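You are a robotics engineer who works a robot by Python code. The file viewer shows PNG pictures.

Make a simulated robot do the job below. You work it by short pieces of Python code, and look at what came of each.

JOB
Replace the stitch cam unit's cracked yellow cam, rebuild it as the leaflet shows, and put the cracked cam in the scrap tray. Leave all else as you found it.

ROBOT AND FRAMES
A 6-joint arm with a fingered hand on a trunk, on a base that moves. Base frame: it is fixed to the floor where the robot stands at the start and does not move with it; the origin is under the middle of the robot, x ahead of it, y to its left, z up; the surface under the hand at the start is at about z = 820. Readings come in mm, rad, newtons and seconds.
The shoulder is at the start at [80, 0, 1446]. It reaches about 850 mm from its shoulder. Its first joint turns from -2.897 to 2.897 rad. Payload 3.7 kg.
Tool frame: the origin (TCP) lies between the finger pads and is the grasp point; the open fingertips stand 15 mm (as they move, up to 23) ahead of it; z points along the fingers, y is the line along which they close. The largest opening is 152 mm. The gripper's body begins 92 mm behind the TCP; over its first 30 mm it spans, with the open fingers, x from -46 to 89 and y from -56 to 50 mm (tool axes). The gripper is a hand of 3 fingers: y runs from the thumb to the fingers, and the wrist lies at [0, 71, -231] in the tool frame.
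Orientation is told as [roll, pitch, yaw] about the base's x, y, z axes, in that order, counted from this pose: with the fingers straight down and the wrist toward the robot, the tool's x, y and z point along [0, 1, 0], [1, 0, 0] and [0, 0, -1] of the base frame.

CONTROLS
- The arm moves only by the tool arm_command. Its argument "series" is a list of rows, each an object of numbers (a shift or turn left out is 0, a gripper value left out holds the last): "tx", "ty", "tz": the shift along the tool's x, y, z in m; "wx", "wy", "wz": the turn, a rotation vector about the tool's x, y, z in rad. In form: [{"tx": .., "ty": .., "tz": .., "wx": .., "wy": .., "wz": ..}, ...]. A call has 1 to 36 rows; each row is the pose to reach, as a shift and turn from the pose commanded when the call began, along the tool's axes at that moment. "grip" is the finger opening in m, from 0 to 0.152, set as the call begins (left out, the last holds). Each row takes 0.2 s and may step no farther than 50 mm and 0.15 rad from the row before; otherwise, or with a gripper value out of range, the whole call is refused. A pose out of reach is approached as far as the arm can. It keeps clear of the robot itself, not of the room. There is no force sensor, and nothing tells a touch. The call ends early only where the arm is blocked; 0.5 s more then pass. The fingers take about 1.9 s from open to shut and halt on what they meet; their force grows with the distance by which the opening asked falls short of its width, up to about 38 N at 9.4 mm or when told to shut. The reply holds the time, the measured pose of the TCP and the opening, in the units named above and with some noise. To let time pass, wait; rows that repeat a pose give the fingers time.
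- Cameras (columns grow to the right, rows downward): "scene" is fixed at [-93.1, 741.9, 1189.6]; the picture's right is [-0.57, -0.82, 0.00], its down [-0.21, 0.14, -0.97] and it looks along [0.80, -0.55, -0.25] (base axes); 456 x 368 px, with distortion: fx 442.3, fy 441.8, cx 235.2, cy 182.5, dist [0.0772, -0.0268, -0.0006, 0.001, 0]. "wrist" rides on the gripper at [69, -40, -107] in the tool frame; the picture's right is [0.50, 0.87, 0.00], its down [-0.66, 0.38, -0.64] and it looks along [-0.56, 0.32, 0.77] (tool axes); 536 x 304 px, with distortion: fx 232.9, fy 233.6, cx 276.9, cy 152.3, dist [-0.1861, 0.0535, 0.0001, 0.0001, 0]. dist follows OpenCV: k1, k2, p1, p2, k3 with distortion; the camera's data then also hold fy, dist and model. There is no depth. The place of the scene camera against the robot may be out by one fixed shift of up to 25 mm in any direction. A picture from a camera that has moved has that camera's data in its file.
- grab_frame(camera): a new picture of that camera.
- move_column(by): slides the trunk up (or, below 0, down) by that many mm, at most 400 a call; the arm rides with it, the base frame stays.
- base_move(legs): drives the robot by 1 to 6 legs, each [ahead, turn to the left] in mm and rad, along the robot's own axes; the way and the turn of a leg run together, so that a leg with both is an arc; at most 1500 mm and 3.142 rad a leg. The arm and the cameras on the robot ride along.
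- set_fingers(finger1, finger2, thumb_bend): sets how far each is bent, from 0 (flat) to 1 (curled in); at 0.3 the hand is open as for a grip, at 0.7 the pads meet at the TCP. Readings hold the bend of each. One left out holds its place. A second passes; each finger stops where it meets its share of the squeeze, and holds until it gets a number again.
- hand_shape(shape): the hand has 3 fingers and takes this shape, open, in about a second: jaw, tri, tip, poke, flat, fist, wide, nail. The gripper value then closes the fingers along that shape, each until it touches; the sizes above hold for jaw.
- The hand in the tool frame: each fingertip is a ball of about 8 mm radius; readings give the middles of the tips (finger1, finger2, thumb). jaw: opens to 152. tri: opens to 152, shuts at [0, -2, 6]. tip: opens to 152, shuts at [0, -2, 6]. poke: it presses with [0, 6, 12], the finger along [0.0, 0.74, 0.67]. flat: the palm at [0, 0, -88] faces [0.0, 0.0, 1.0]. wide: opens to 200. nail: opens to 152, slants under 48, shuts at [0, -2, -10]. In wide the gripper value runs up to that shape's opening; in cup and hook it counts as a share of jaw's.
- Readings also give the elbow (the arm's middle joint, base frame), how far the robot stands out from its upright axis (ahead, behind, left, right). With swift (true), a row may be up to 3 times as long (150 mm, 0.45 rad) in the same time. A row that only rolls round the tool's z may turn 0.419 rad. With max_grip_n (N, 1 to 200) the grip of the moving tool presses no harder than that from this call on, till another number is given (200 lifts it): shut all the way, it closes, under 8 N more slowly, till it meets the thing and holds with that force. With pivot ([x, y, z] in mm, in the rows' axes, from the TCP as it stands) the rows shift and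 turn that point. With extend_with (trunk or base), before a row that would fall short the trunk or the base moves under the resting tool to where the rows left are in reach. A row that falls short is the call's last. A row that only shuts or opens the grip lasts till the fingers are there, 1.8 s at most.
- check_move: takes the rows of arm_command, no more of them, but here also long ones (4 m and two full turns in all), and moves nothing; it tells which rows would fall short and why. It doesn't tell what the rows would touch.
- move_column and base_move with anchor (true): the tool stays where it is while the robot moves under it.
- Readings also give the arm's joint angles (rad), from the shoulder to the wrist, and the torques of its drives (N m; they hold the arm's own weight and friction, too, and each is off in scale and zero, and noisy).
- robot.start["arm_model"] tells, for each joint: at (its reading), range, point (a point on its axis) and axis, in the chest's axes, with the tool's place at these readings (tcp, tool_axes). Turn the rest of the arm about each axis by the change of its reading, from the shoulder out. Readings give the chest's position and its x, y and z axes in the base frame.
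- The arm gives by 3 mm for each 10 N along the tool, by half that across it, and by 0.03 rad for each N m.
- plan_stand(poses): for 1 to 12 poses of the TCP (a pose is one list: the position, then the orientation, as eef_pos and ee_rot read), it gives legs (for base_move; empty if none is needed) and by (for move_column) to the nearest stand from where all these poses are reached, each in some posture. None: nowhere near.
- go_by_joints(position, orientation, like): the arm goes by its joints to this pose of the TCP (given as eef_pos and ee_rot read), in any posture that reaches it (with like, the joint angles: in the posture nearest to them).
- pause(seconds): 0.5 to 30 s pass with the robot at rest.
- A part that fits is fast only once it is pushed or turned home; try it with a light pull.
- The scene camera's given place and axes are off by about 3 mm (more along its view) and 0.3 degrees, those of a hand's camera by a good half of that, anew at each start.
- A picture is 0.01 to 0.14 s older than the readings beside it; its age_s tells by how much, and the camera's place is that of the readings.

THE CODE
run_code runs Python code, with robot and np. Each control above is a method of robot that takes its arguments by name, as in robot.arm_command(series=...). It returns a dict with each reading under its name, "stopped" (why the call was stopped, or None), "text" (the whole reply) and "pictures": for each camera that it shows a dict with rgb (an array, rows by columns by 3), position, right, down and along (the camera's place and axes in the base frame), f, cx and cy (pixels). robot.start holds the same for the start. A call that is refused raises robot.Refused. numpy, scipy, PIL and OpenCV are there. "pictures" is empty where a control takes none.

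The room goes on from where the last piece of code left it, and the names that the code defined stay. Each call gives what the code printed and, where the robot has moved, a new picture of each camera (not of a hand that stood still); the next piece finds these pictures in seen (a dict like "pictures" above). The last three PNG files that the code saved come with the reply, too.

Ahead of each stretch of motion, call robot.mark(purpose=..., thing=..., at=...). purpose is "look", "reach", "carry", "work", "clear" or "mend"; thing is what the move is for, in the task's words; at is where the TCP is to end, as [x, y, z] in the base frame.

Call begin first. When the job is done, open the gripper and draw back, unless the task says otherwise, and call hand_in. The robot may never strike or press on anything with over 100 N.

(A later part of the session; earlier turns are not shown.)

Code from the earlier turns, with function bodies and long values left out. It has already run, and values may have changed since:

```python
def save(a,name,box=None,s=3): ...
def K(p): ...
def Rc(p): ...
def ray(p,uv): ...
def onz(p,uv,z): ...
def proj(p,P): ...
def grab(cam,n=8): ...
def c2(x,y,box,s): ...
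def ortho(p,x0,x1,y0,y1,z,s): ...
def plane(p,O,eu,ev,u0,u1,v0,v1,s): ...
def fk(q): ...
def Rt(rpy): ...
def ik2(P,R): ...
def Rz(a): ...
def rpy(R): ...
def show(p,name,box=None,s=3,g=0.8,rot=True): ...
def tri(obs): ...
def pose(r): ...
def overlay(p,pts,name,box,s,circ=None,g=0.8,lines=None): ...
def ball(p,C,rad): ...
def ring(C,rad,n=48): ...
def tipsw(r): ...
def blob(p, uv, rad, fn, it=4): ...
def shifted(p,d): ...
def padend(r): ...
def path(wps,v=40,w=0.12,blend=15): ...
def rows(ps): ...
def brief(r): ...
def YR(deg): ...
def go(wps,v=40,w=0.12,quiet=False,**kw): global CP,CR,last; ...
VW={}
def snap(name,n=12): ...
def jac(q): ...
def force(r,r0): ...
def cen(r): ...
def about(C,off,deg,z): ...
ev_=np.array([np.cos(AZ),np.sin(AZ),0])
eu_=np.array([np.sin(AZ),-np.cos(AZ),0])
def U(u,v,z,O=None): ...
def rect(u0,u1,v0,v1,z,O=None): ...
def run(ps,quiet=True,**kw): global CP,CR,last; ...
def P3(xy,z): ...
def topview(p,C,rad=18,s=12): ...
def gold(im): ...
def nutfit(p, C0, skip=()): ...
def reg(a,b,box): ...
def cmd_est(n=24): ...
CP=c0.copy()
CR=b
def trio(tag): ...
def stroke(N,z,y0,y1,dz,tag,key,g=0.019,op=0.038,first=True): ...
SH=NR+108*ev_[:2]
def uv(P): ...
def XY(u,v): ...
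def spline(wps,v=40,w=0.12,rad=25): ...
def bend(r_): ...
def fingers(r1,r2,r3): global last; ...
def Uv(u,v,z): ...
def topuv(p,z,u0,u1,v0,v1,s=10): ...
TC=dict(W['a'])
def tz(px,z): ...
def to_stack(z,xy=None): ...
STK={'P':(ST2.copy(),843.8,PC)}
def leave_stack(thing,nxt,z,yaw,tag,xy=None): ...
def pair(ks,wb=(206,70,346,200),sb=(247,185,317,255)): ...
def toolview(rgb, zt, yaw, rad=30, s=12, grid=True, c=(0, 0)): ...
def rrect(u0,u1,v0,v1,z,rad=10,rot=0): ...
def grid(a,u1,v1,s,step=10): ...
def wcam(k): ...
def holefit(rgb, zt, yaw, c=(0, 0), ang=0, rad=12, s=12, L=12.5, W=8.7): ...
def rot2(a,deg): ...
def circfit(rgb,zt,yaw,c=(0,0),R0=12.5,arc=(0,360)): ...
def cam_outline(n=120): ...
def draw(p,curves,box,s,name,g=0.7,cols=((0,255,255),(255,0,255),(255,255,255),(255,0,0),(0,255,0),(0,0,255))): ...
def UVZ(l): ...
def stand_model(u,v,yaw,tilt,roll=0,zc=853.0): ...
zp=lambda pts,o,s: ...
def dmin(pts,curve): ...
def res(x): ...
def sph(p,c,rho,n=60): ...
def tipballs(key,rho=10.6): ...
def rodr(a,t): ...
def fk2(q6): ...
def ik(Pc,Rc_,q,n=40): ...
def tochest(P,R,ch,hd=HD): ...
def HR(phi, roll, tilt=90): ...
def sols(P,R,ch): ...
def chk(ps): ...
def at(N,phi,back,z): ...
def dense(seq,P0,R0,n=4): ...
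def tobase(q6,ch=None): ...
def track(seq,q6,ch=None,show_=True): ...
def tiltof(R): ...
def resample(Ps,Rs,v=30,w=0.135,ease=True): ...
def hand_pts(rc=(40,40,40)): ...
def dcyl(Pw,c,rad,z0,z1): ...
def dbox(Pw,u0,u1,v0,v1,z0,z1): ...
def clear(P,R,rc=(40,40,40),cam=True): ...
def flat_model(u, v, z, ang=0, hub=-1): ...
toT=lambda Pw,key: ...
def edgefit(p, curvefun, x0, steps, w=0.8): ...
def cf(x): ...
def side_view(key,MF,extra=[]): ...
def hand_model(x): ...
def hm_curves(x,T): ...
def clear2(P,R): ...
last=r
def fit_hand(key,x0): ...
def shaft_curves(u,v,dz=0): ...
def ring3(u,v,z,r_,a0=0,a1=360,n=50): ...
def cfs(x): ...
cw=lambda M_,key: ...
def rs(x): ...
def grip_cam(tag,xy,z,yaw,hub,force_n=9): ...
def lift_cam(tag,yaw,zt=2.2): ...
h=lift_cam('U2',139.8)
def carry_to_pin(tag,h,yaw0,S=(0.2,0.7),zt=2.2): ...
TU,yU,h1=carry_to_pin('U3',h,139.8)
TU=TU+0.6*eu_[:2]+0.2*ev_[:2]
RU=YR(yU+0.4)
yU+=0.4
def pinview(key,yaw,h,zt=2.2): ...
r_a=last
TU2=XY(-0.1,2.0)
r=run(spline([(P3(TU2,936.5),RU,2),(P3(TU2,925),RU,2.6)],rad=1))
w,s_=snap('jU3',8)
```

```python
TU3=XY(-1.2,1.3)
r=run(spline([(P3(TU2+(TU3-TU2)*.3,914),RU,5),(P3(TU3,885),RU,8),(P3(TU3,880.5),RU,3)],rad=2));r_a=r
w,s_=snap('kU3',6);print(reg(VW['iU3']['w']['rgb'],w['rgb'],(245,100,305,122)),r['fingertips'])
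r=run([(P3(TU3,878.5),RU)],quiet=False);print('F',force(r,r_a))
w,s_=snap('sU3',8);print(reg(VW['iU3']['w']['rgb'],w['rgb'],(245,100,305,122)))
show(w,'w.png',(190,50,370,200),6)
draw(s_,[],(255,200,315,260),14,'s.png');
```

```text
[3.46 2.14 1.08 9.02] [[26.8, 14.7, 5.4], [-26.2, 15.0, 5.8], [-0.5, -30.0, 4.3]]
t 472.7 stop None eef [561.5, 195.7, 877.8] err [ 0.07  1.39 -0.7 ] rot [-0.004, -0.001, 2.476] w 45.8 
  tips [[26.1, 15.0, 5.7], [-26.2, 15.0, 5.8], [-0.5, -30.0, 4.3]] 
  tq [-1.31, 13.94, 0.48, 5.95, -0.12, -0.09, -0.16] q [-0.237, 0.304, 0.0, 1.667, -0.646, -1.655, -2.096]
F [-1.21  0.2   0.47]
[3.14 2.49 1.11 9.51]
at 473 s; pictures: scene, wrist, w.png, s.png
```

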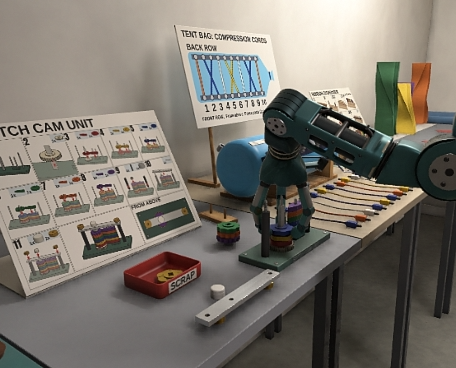

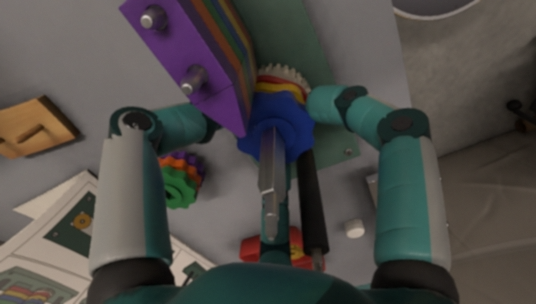

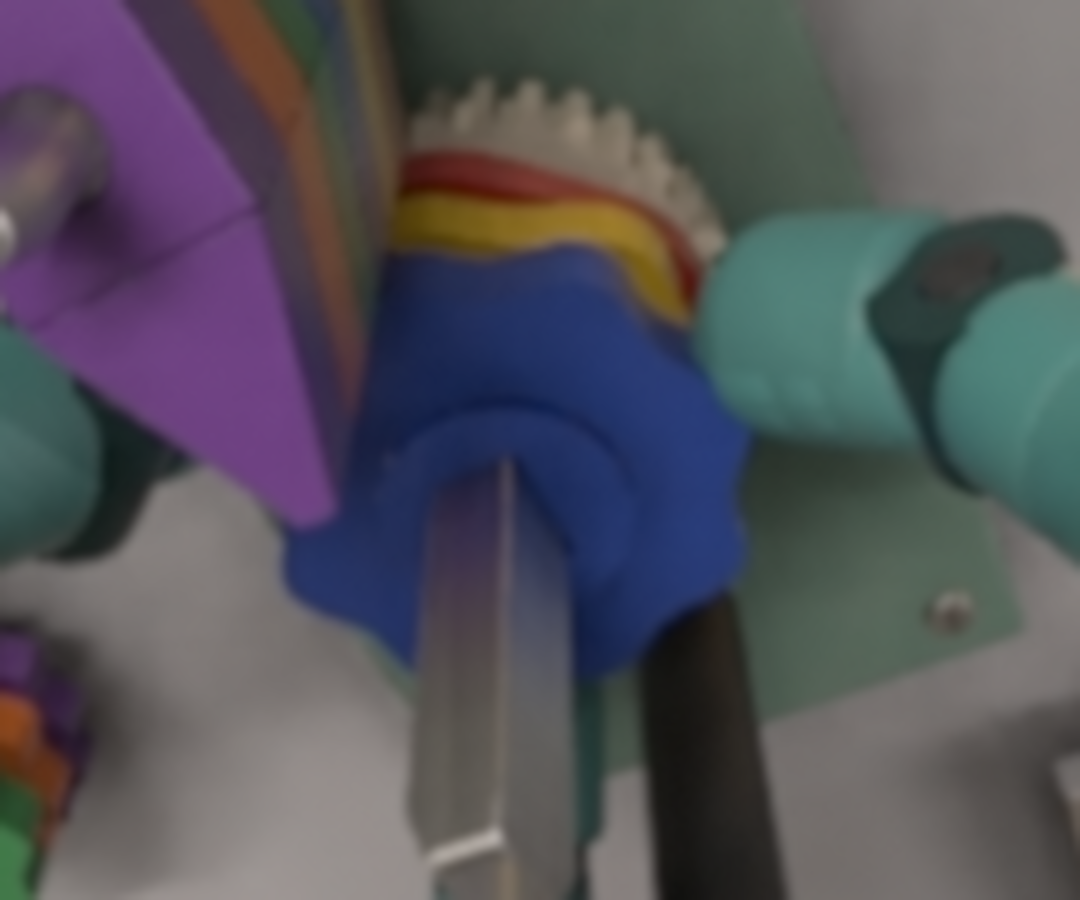

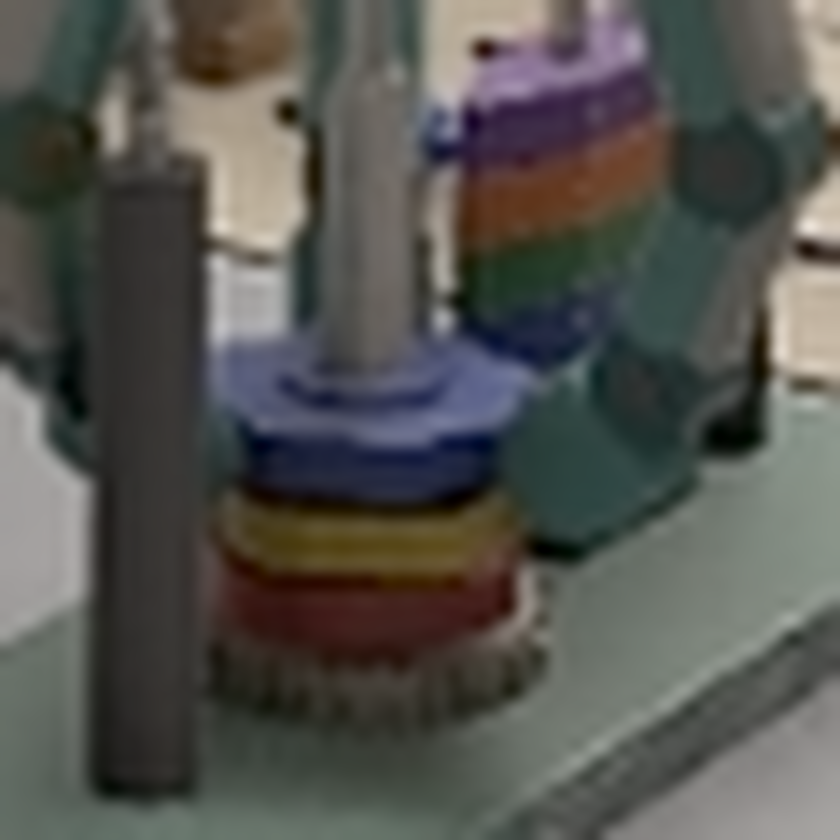

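```python
def to_next(thing,nxt,tag,xy,z,yaw,hub,op=0.060):
    s=CP[:2].copy();z0=CP[2];R0=CR.copy();R=YR(yaw)
    robot.mark(purpose='clear',thing=thing,at=P3(s,965).tolist())
    run([(CP,CR),(CP,CR)],grip=op)
    run(spline([(P3(s,z0+12),R0,8),(P3(s,max(z0+40,945)),R0,26)]));snap('lv'+tag,6)
    robot.mark(purpose='reach',thing=nxt,at=P3(xy,z).tolist())
    r=run(spline([(P3(s,968),R0,22),(P3(XY(85,17),968),R,30),(P3(xy,925),R,30),(P3(xy,z+22),R,24),(P3(xy,z+7),R,10),(P3(xy,z),R,5)]))
    w,s_=snap('a'+tag,8);zt=z-1.4-hub;h,f=holefit(w['rgb'],zt,yaw);print('at',uv(xy),'hole',h,f,'zt',zt);return h
GG=STK['G'][0]+(-2.24+.7)*eu_[:2]+(0.29+1.0)*ev_[:2]
h=to_next('blue cam','green cam','G2',GG,865.2,139.8,861.6)
save(toolview(VW['aG2']['w']['rgb'],2.2,139.8,rad=35,s=10),'tv.png',None,1)
draw(VW['aG2']['s'],[],(205,195,315,265),11,'s.png');
```

```text
at [114.79  24.22] hole [-0.41 -0.19 -0.89] -6.906273071985012 zt 2.2000000000000455
at 478 s; pictures: scene, wrist, tv.png, s.png
```

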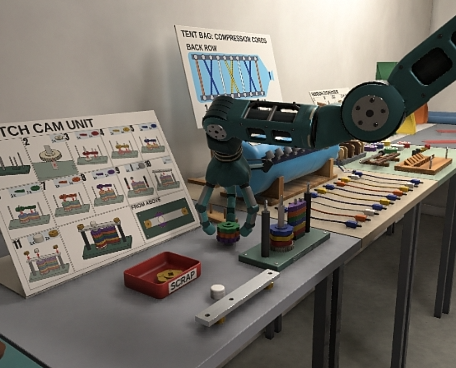

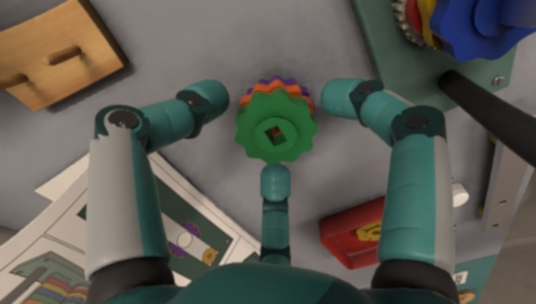

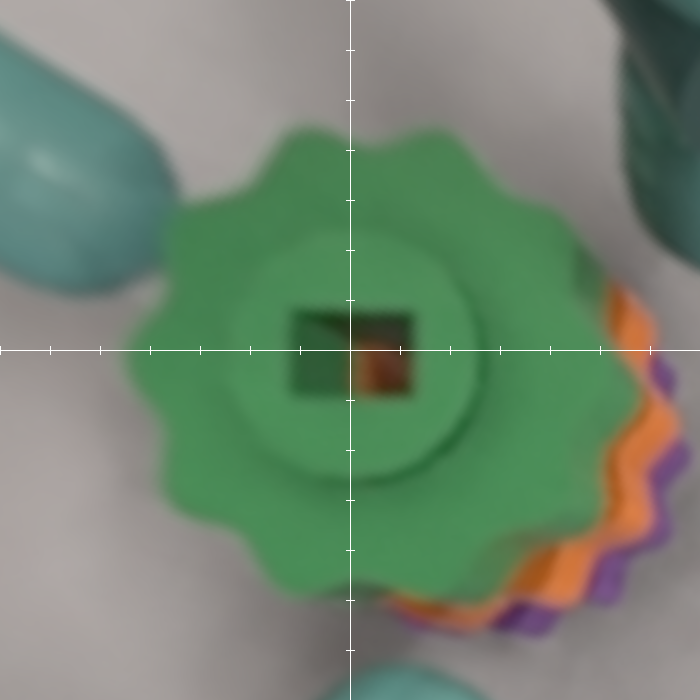

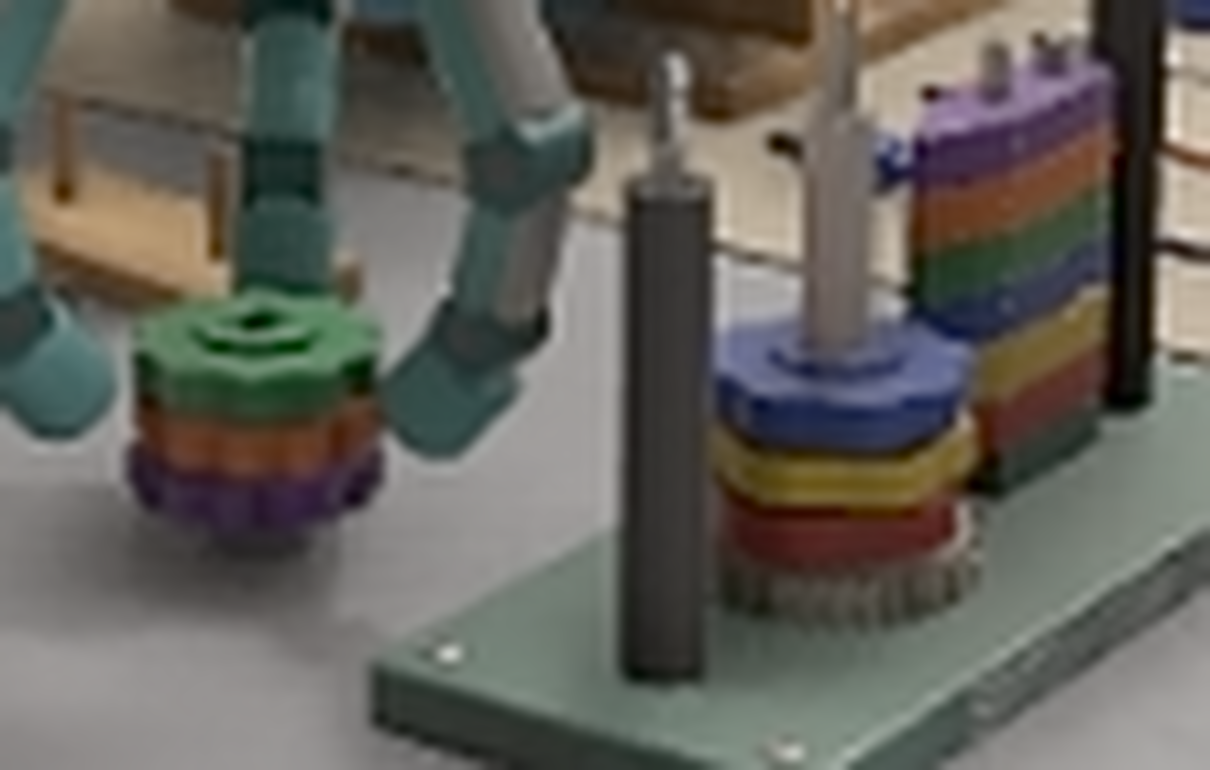

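```python
def take(tag,thing,yaw0,zseat,zt=2.2,S=(0.2,1.2),g=0.030):
    r=run([(CP,CR)],grip=g,max_grip_n=9);w,s_=snap('g'+tag,6);h0,_=holefit(w['rgb'],zt,yaw0);print('gripped',h0,r['fingertips'],r['gripper_width'])
    robot.mark(purpose='carry',thing=thing,at=P3(SH,zseat).tolist())
    h=lift_cam(tag,yaw0,zt)
    if np.abs(h[:2]-h0[:2]).max()>1.2 or abs(h[2]-h0[2])>5: print('moved in the hand');return None
    return carry_to_pin(tag,h,yaw0,S,zt)
out=take('G2','green cam',139.8,889.5)
if out:
    TG,yG,hG=out;save(pinview('hG2',yG,hG),'w.png',None,1);draw(VW['hG2']['s'],[],(255,170,315,230),14,'s.png')
```

```text
gripped [ 0.64  0.06 -1.9 ] [[26.2, 14.8, 4.5], [-26.8, 15.2, 4.9], [1.1, -30.1, 6.1]] 46.6
lifted [ 0.65  0.08 -1.75] -6.613738163537616 [[26.2, 14.8, 4.5], [-26.8, 15.2, 4.9], [1.1, -30.1, 6.1]] 46.6
hover [ 0.67 -0.   -0.1 ] yaw 141.15256178536126
at 482 s; pictures: scene, wrist, w.png, s.png
```

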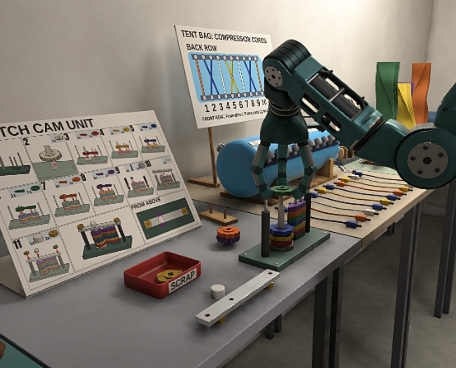

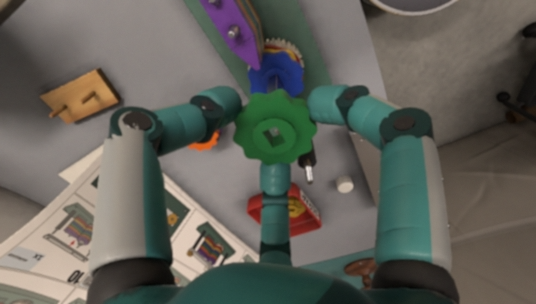

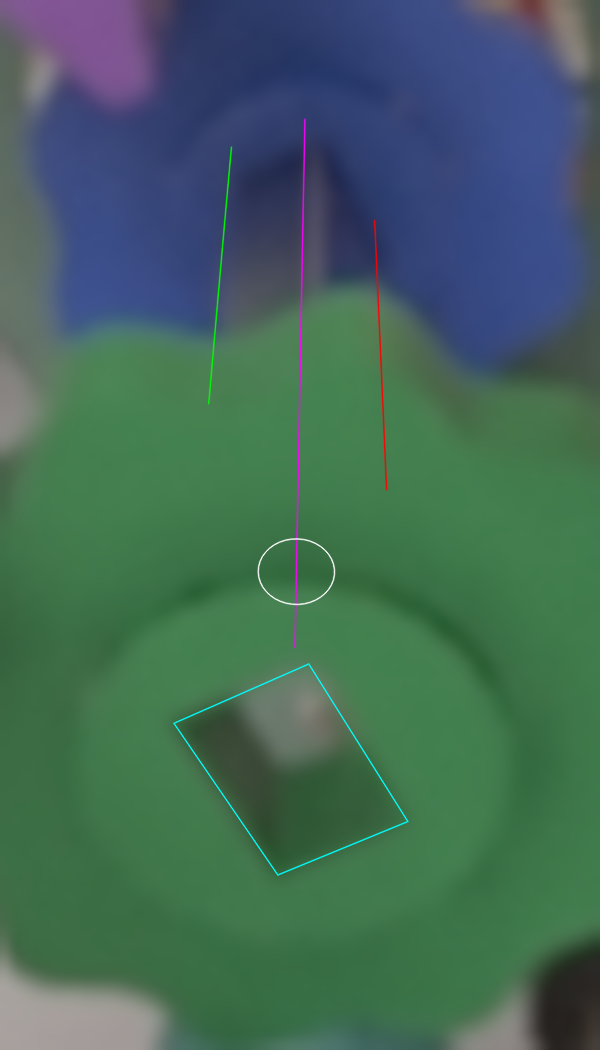

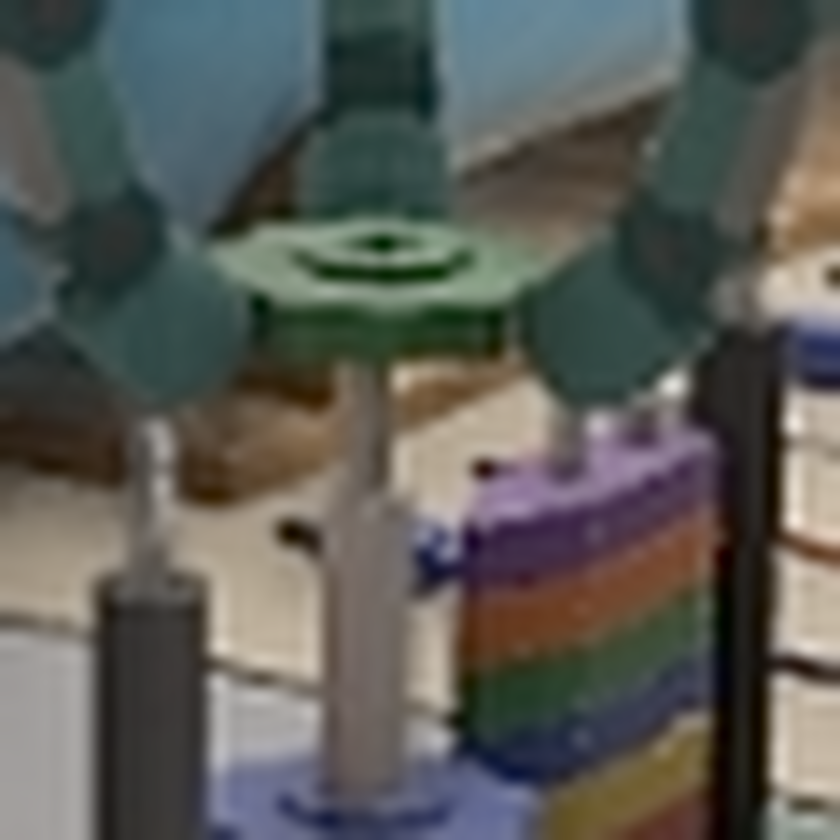

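```python
def over_pin(tag,T_,yaw,zt,h):
    R=YR(yaw);z=936.3+zt
    r=run(spline([(P3(T_,z+12),R,4),(P3(T_,z),R,5)],rad=2))
    w,s_=snap('i'+tag,10);h1,_=holefit(w['rgb'],zt,yaw,c=h[:2]);print('hole',h1,'tcp',uv(T_))
    save(pinview('i'+tag,yaw,h1,zt),'w.png',None,1);draw(s_,[],(255,175,315,235),14,'s.png');return h1
TG=XY(0.0,2.0);hG=over_pin('G2',TG,yG,0.6,[0.1,-1])
```

```text
hole [ 0.09 -1.    0.7 ] tcp [-0.  2.]
at 484 s; pictures: scene, wrist, w.png, s.png
```

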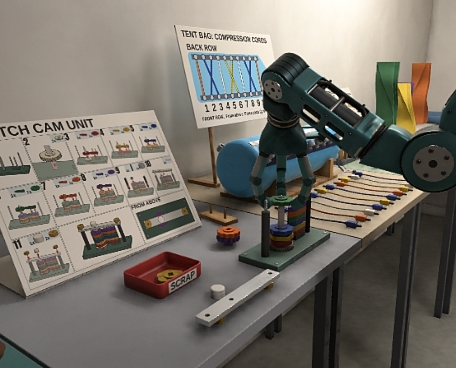

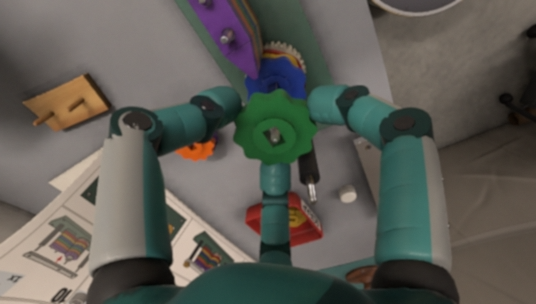

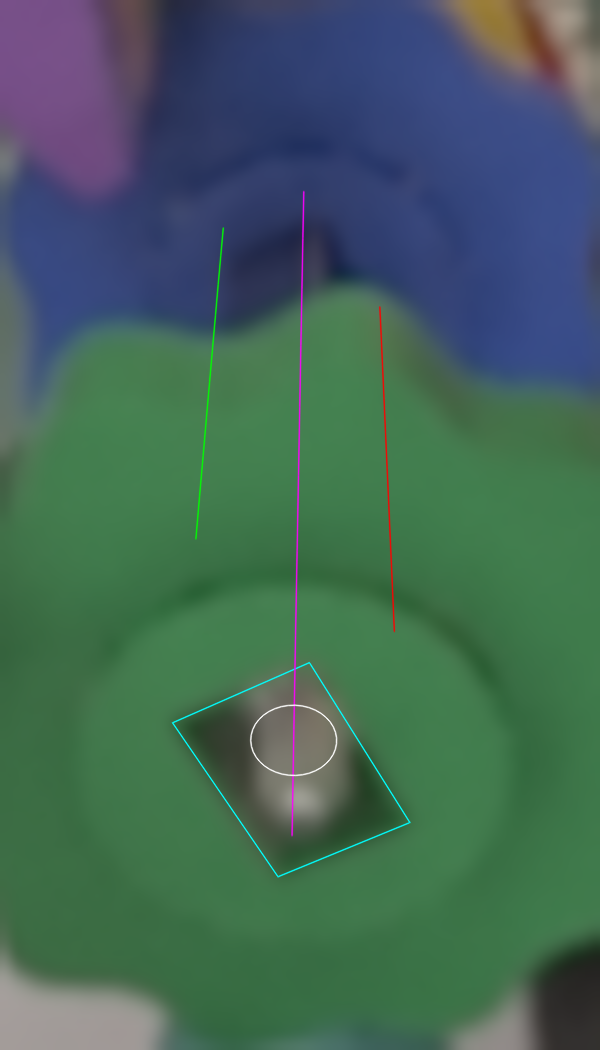

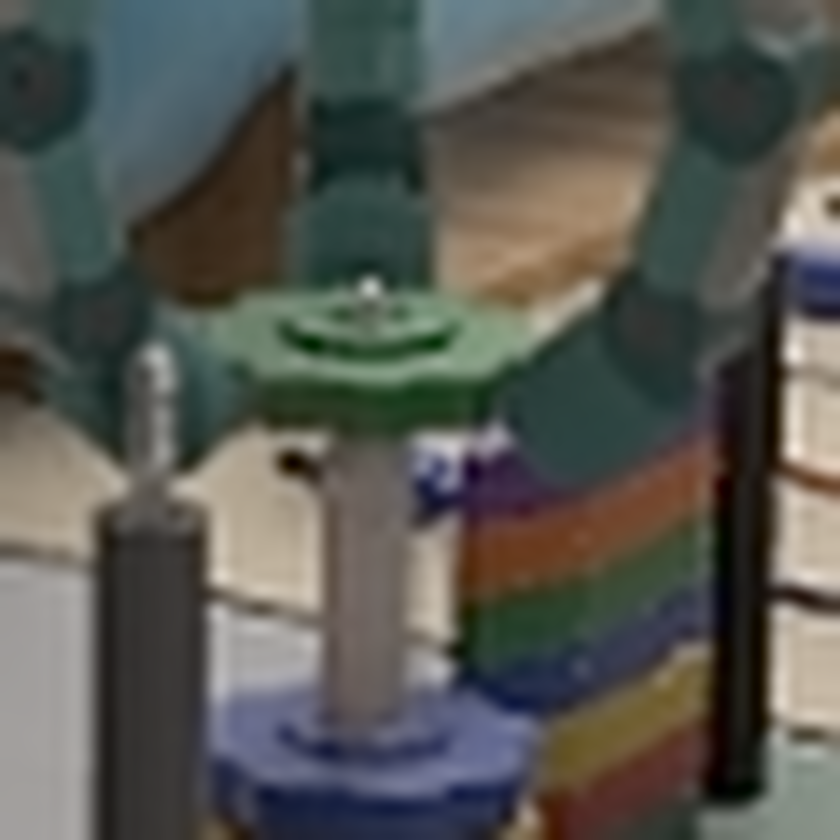

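```python
def seat(tag,T_,yaw,zt,zs,drift):
    R=YR(yaw);r_a=last;bx=(268,104,305,122)
    r=run(spline([(P3(T_,934.3+zt),R,2),(P3(T_,923.5+zt),R,2.8)],rad=1));F=force(r,r_a)
    w,s_=snap('j'+tag,6);g=reg(VW['i'+tag]['w']['rgb'],w['rgb'],bx);print('flats F',F,g,r['fingertips'])
    if F[2]<-3 or np.abs(g[:2]).max()>1.2: return False
    T3=T_+drift[0]*eu_[:2]+drift[1]*ev_[:2]
    if 923.5+zt-zs>16: wp=[(P3(T3,zs+6),R,7),(P3(T3,zs),R,3)]
    else: wp=[(P3(T3,zs),R,4)]
    r=run(spline(wp,rad=2));print('seat F',force(r,r_a),np.array(r['eef_pos'])-CP,r['fingertips'])
    w,s_=snap('s'+tag,8);return True
TG=XY(-0.45,2.0)
ok=seat('G2',TG,yG-0.5,0.6,888.0,(-0.9,-0.55));k='sG2' if ok else 'jG2'
show(VW[k]['w'],'w.png',(190,50,370,200),6);draw(VW[k]['s'],[],(255,195,315,255),14,'s.png');
```

```text
flats F [-0.15  0.26  0.95] [ 0.26  0.17  1.03 -0.01] [[26.2, 14.8, 4.5], [-26.2, 14.1, 4.6], [1.1, -30.1, 6.1]]
seat F [-2.81 -1.04 -1.85] [-0.24  0.89 -0.8 ] [[26.2, 14.8, 4.5], [-27.3, 15.3, 5.1], [1.1, -30.1, 6.1]]
at 487 s; pictures: scene, wrist, w.png, s.png
```

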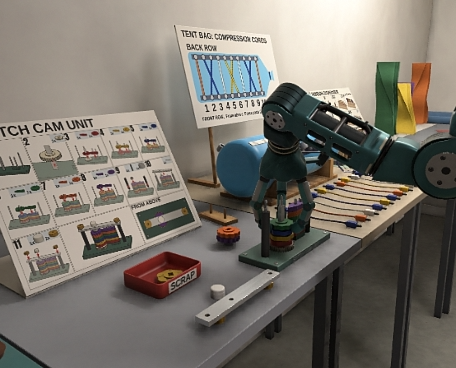

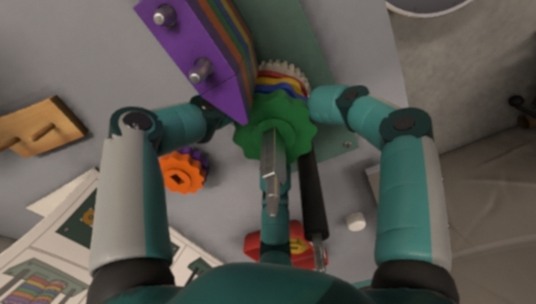

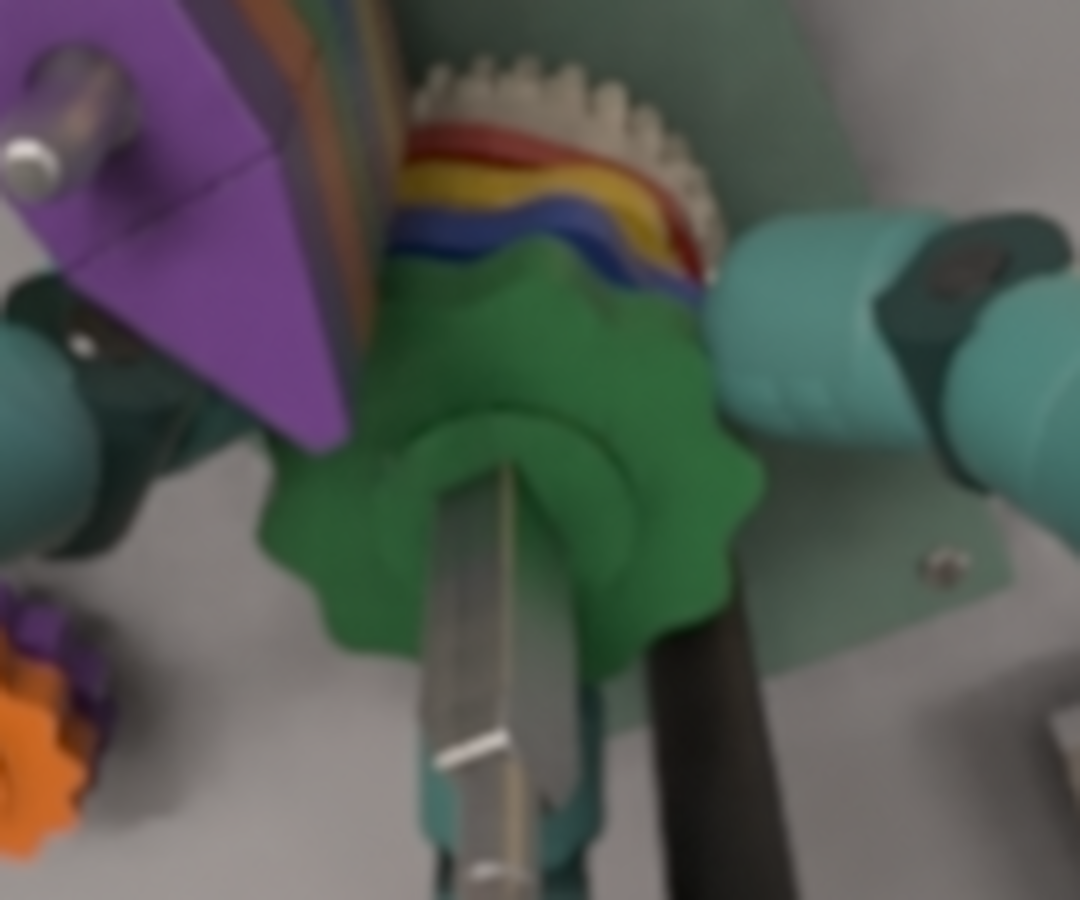

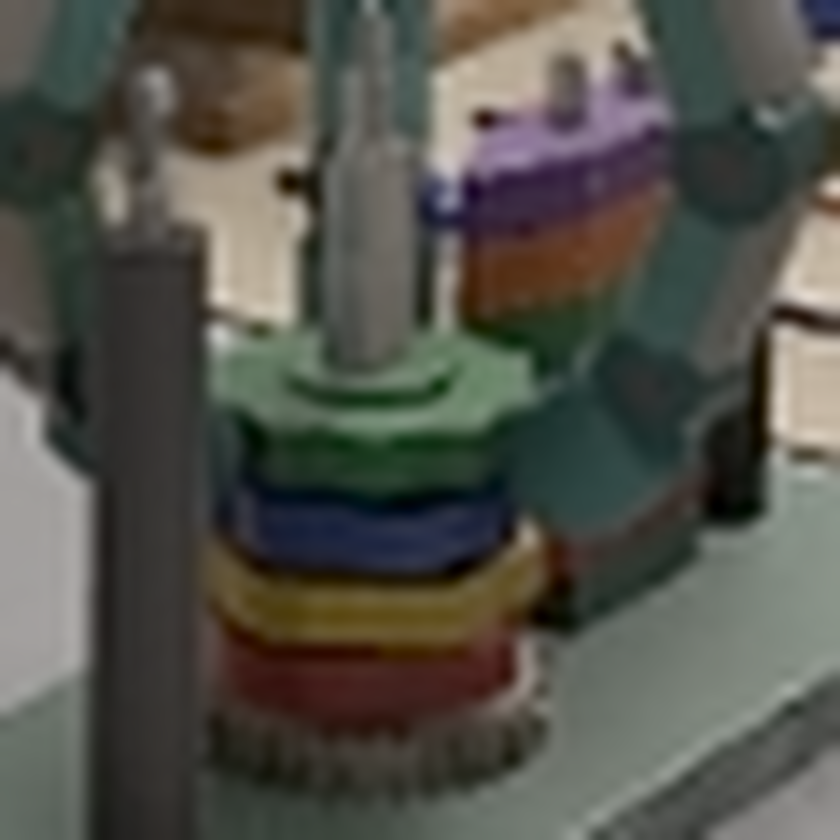

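```python
OO=STK['O'][0]+(-1.45+.3)*eu_[:2]+(-1.36+0.8)*ev_[:2]
h=to_next('green cam','orange cam','O2',OO,854.6,139.8,850.6)
save(toolview(VW['aO2']['w']['rgb'],2.6,139.8,rad=35,s=10),'tv.png',None,1)
draw(VW['aO2']['s'],[],(205,195,315,265),11,'s.png');
```

```text
at [113.98  23.67] hole [-0.22 -0.83 -0.51] -8.924134415826538 zt 2.6000000000000227
at 492 s; pictures: scene, wrist, tv.png, s.png
```

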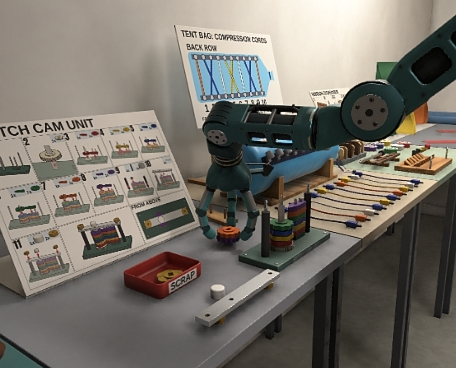

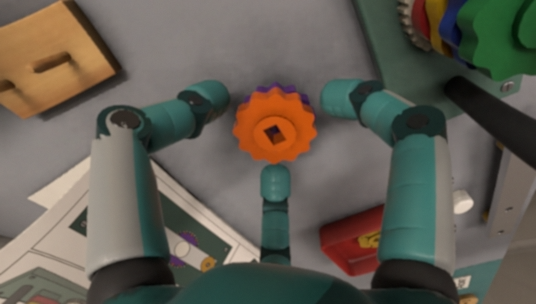

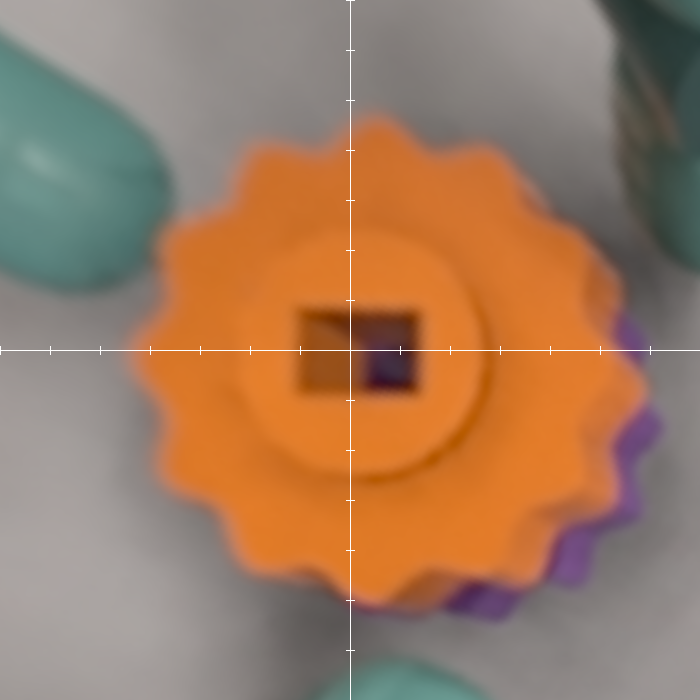

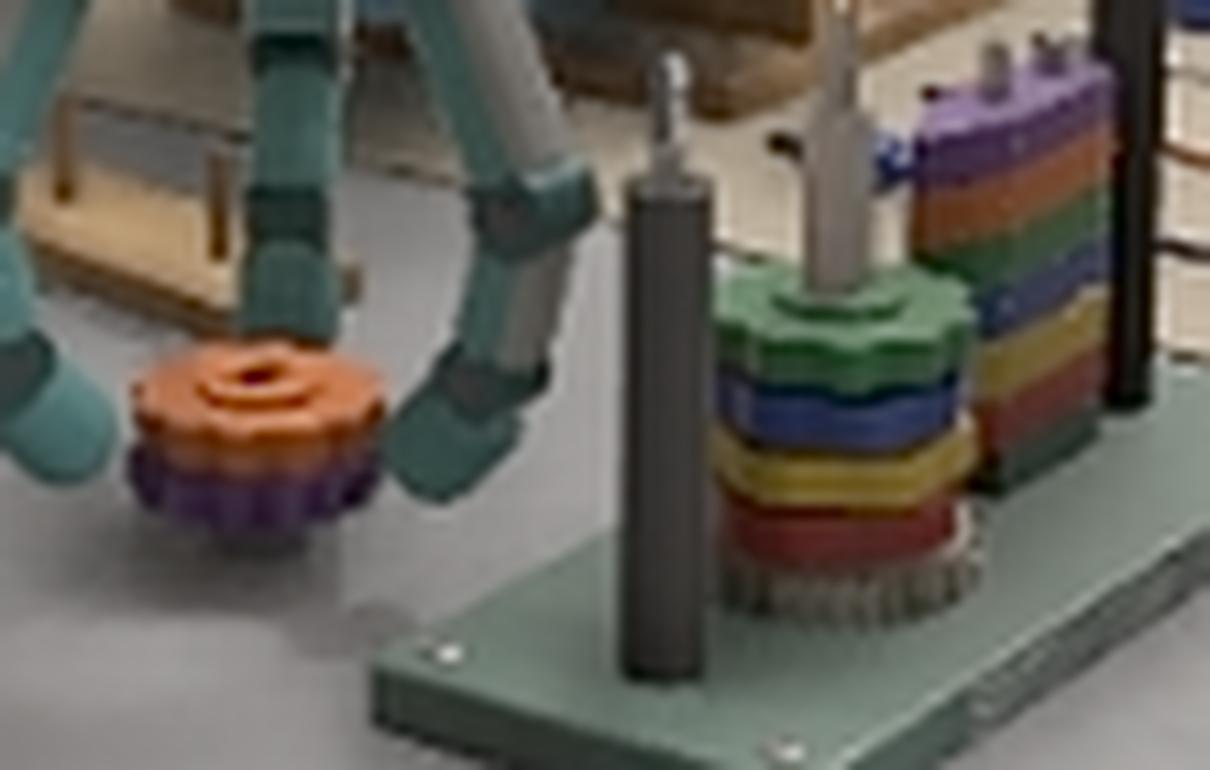

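```python
out=take('O2','orange cam',139.8,900.5,zt=1.8,S=(-0.1,1.1))
if out:
    TO,yO,hO=out;save(pinview('hO2',yO,hO,1.8),'w.png',None,1);draw(VW['hO2']['s'],[],(255,170,315,230),14,'s.png');print(uv(TO))
```

```text
gripped [-0.69 -0.87 -2.97] [[25.8, 15.3, 4.6], [-26.5, 15.0, 5.7], [0.2, -29.4, 6.3]] 45.7
lifted [-0.7  -0.86 -2.96] -8.874209434850501 [[25.8, 15.3, 4.6], [-26.5, 15.0, 5.7], [0.2, -29.4, 6.3]] 45.7
hover [-0.74 -0.96 -0.65] yaw 142.35823411365706
[0.56 1.99]
at 496 s; pictures: scene, wrist, w.png, s.png
```

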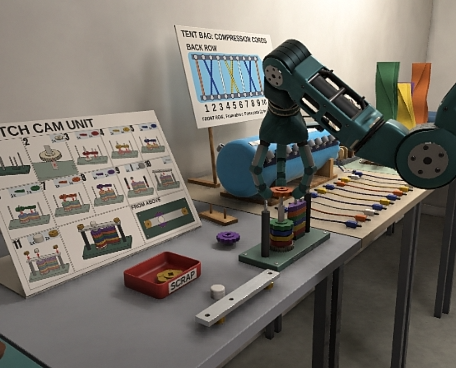

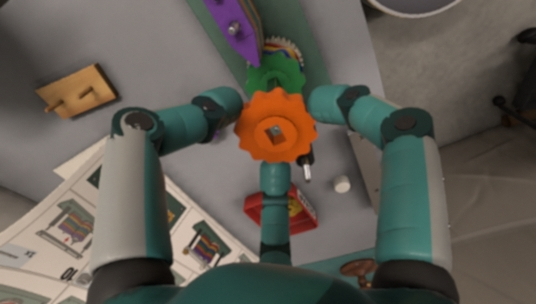

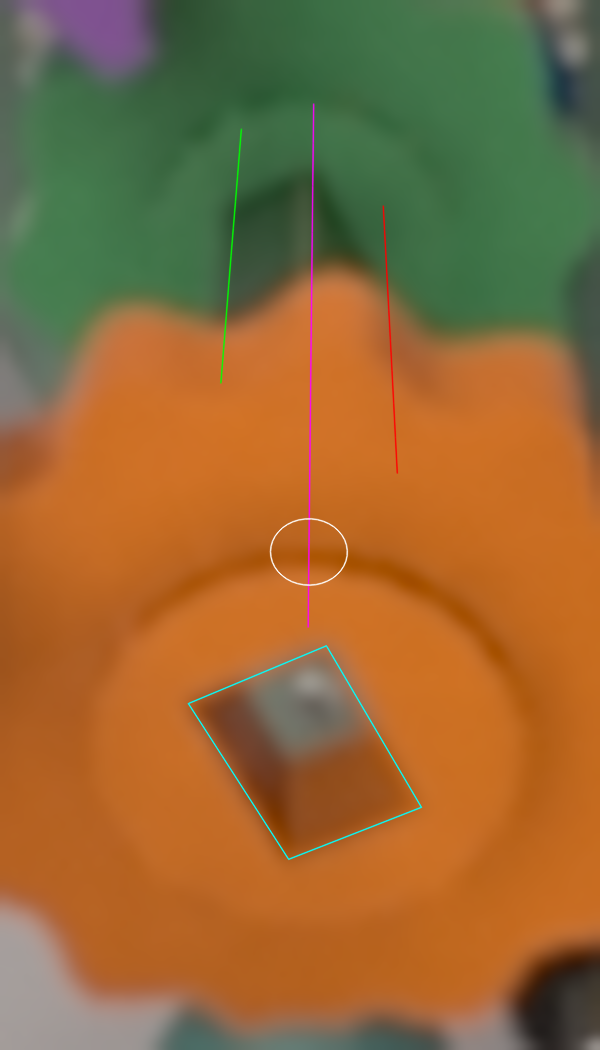

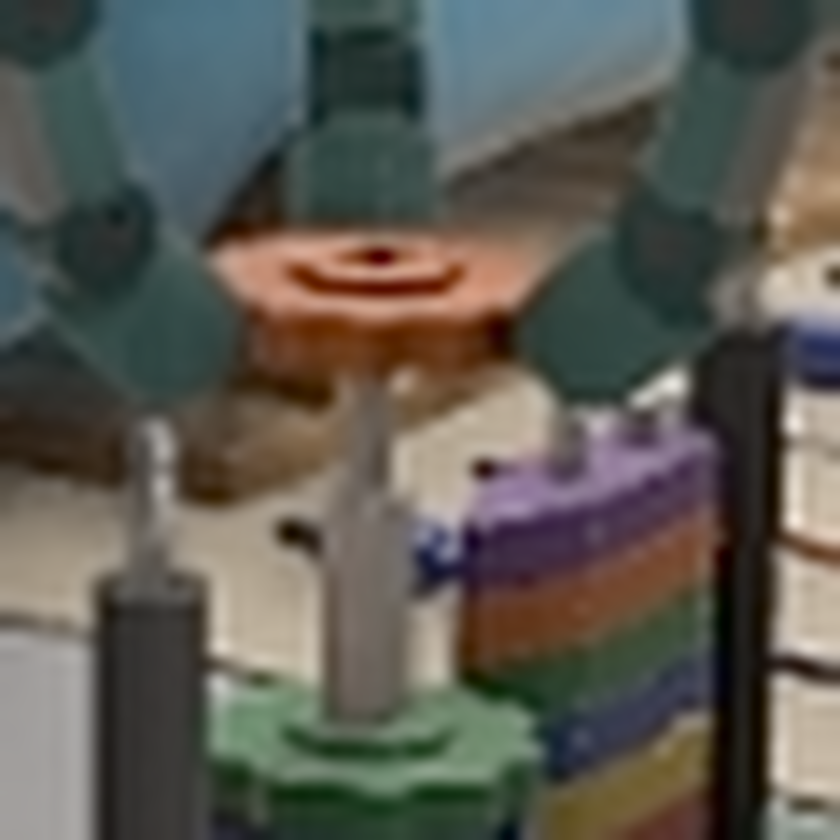

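```python
TO=XY(0.45,1.85);hO=over_pin('O2',TO,yO,2.1,hO)
```

```text
hole [-0.59 -0.5  -0.66] tcp [0.45 1.85]
at 498 s; pictures: scene, wrist, w.png, s.png
```

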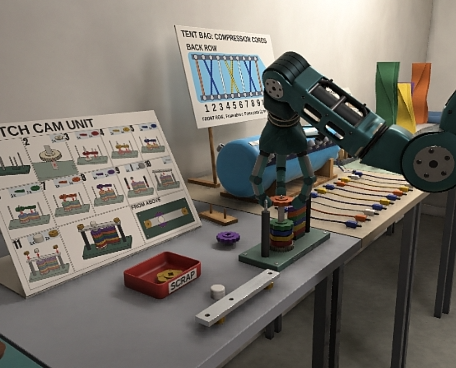

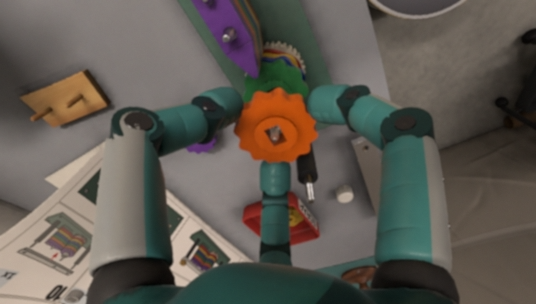

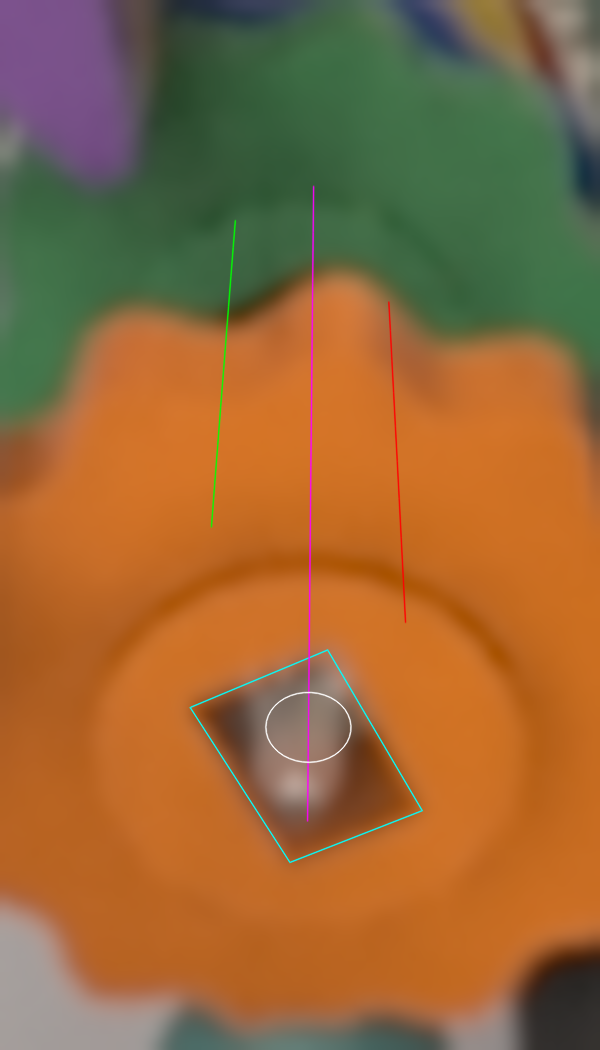

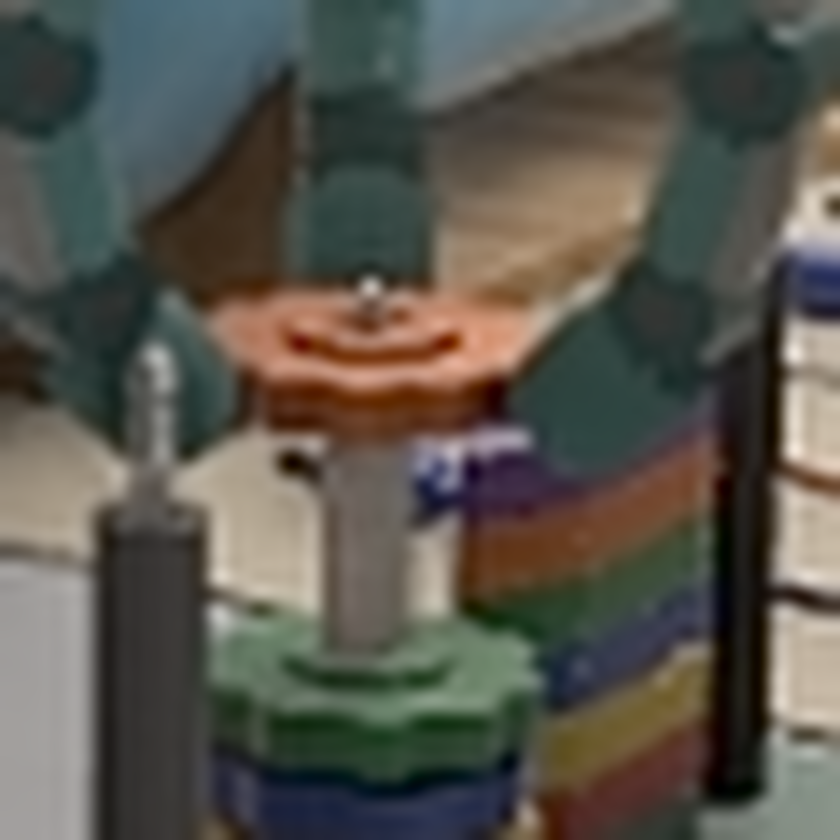

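```python
TO=XY(0.85,1.55)
ok=seat('O2',TO,yO+0.2,2.2,900.6,(-0.5,-0.3));k='sO2' if ok else 'jO2'
show(VW[k]['w'],'w.png',(190,50,370,200),6);draw(VW[k]['s'],[],(255,195,315,255),14,'s.png');
```

```text
flats F [ 0.69  0.09 -1.85] [ 0.1   0.07  1.01 -0.21] [[26.3, 14.6, 6.3], [-26.8, 16.1, 6.4], [0.5, -28.7, 4.9]]
seat F [ 1.13 -0.47 -3.19] [-1.01  0.74 -0.7 ] [[26.3, 14.6, 6.3], [-26.9, 14.9, 5.2], [0.5, -28.7, 4.9]]
at 501 s; pictures: scene, wrist, w.png, s.png
```

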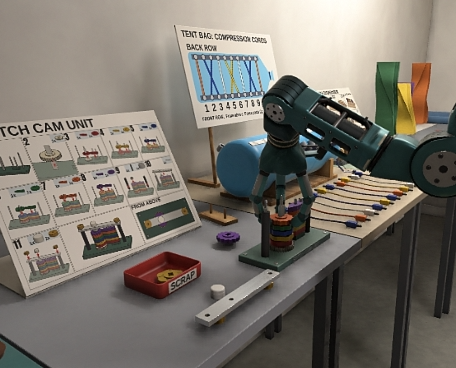

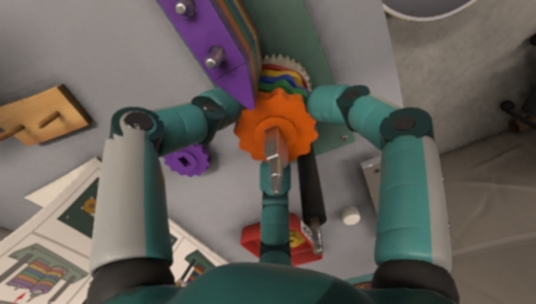

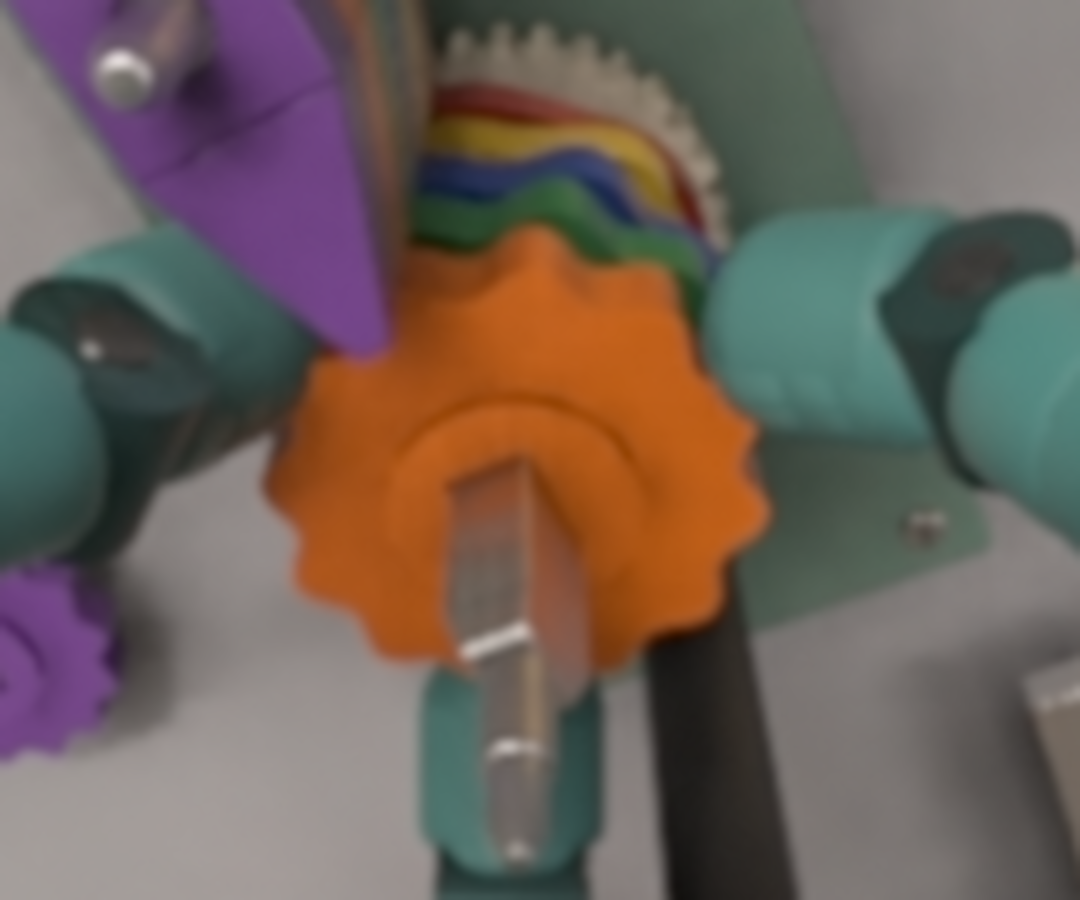

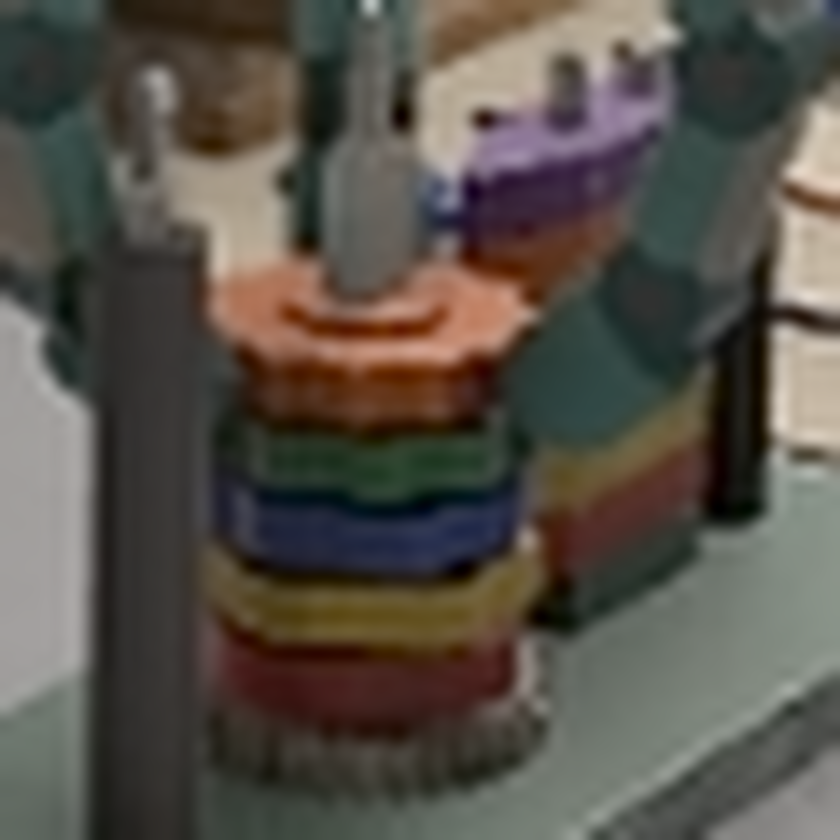

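```python
PP=STK['P'][0]+(-0.84+.1)*eu_[:2]+(0.71+0.2)*ev_[:2]
h=to_next('orange cam','purple cam','P2',PP,843.6,139.8,839.6)
save(toolview(VW['aP2']['w']['rgb'],2.6,139.8,rad=35,s=10),'tv.png',None,1)
draw(VW['aP2']['s'],[],(205,195,315,265),11,'s.png');
```

```text
at [114.39  23.94] hole [-1.37  1.61 -1.65] -6.939874395082155 zt 2.6000000000000227
at 506 s; pictures: scene, wrist, tv.png, s.png
```

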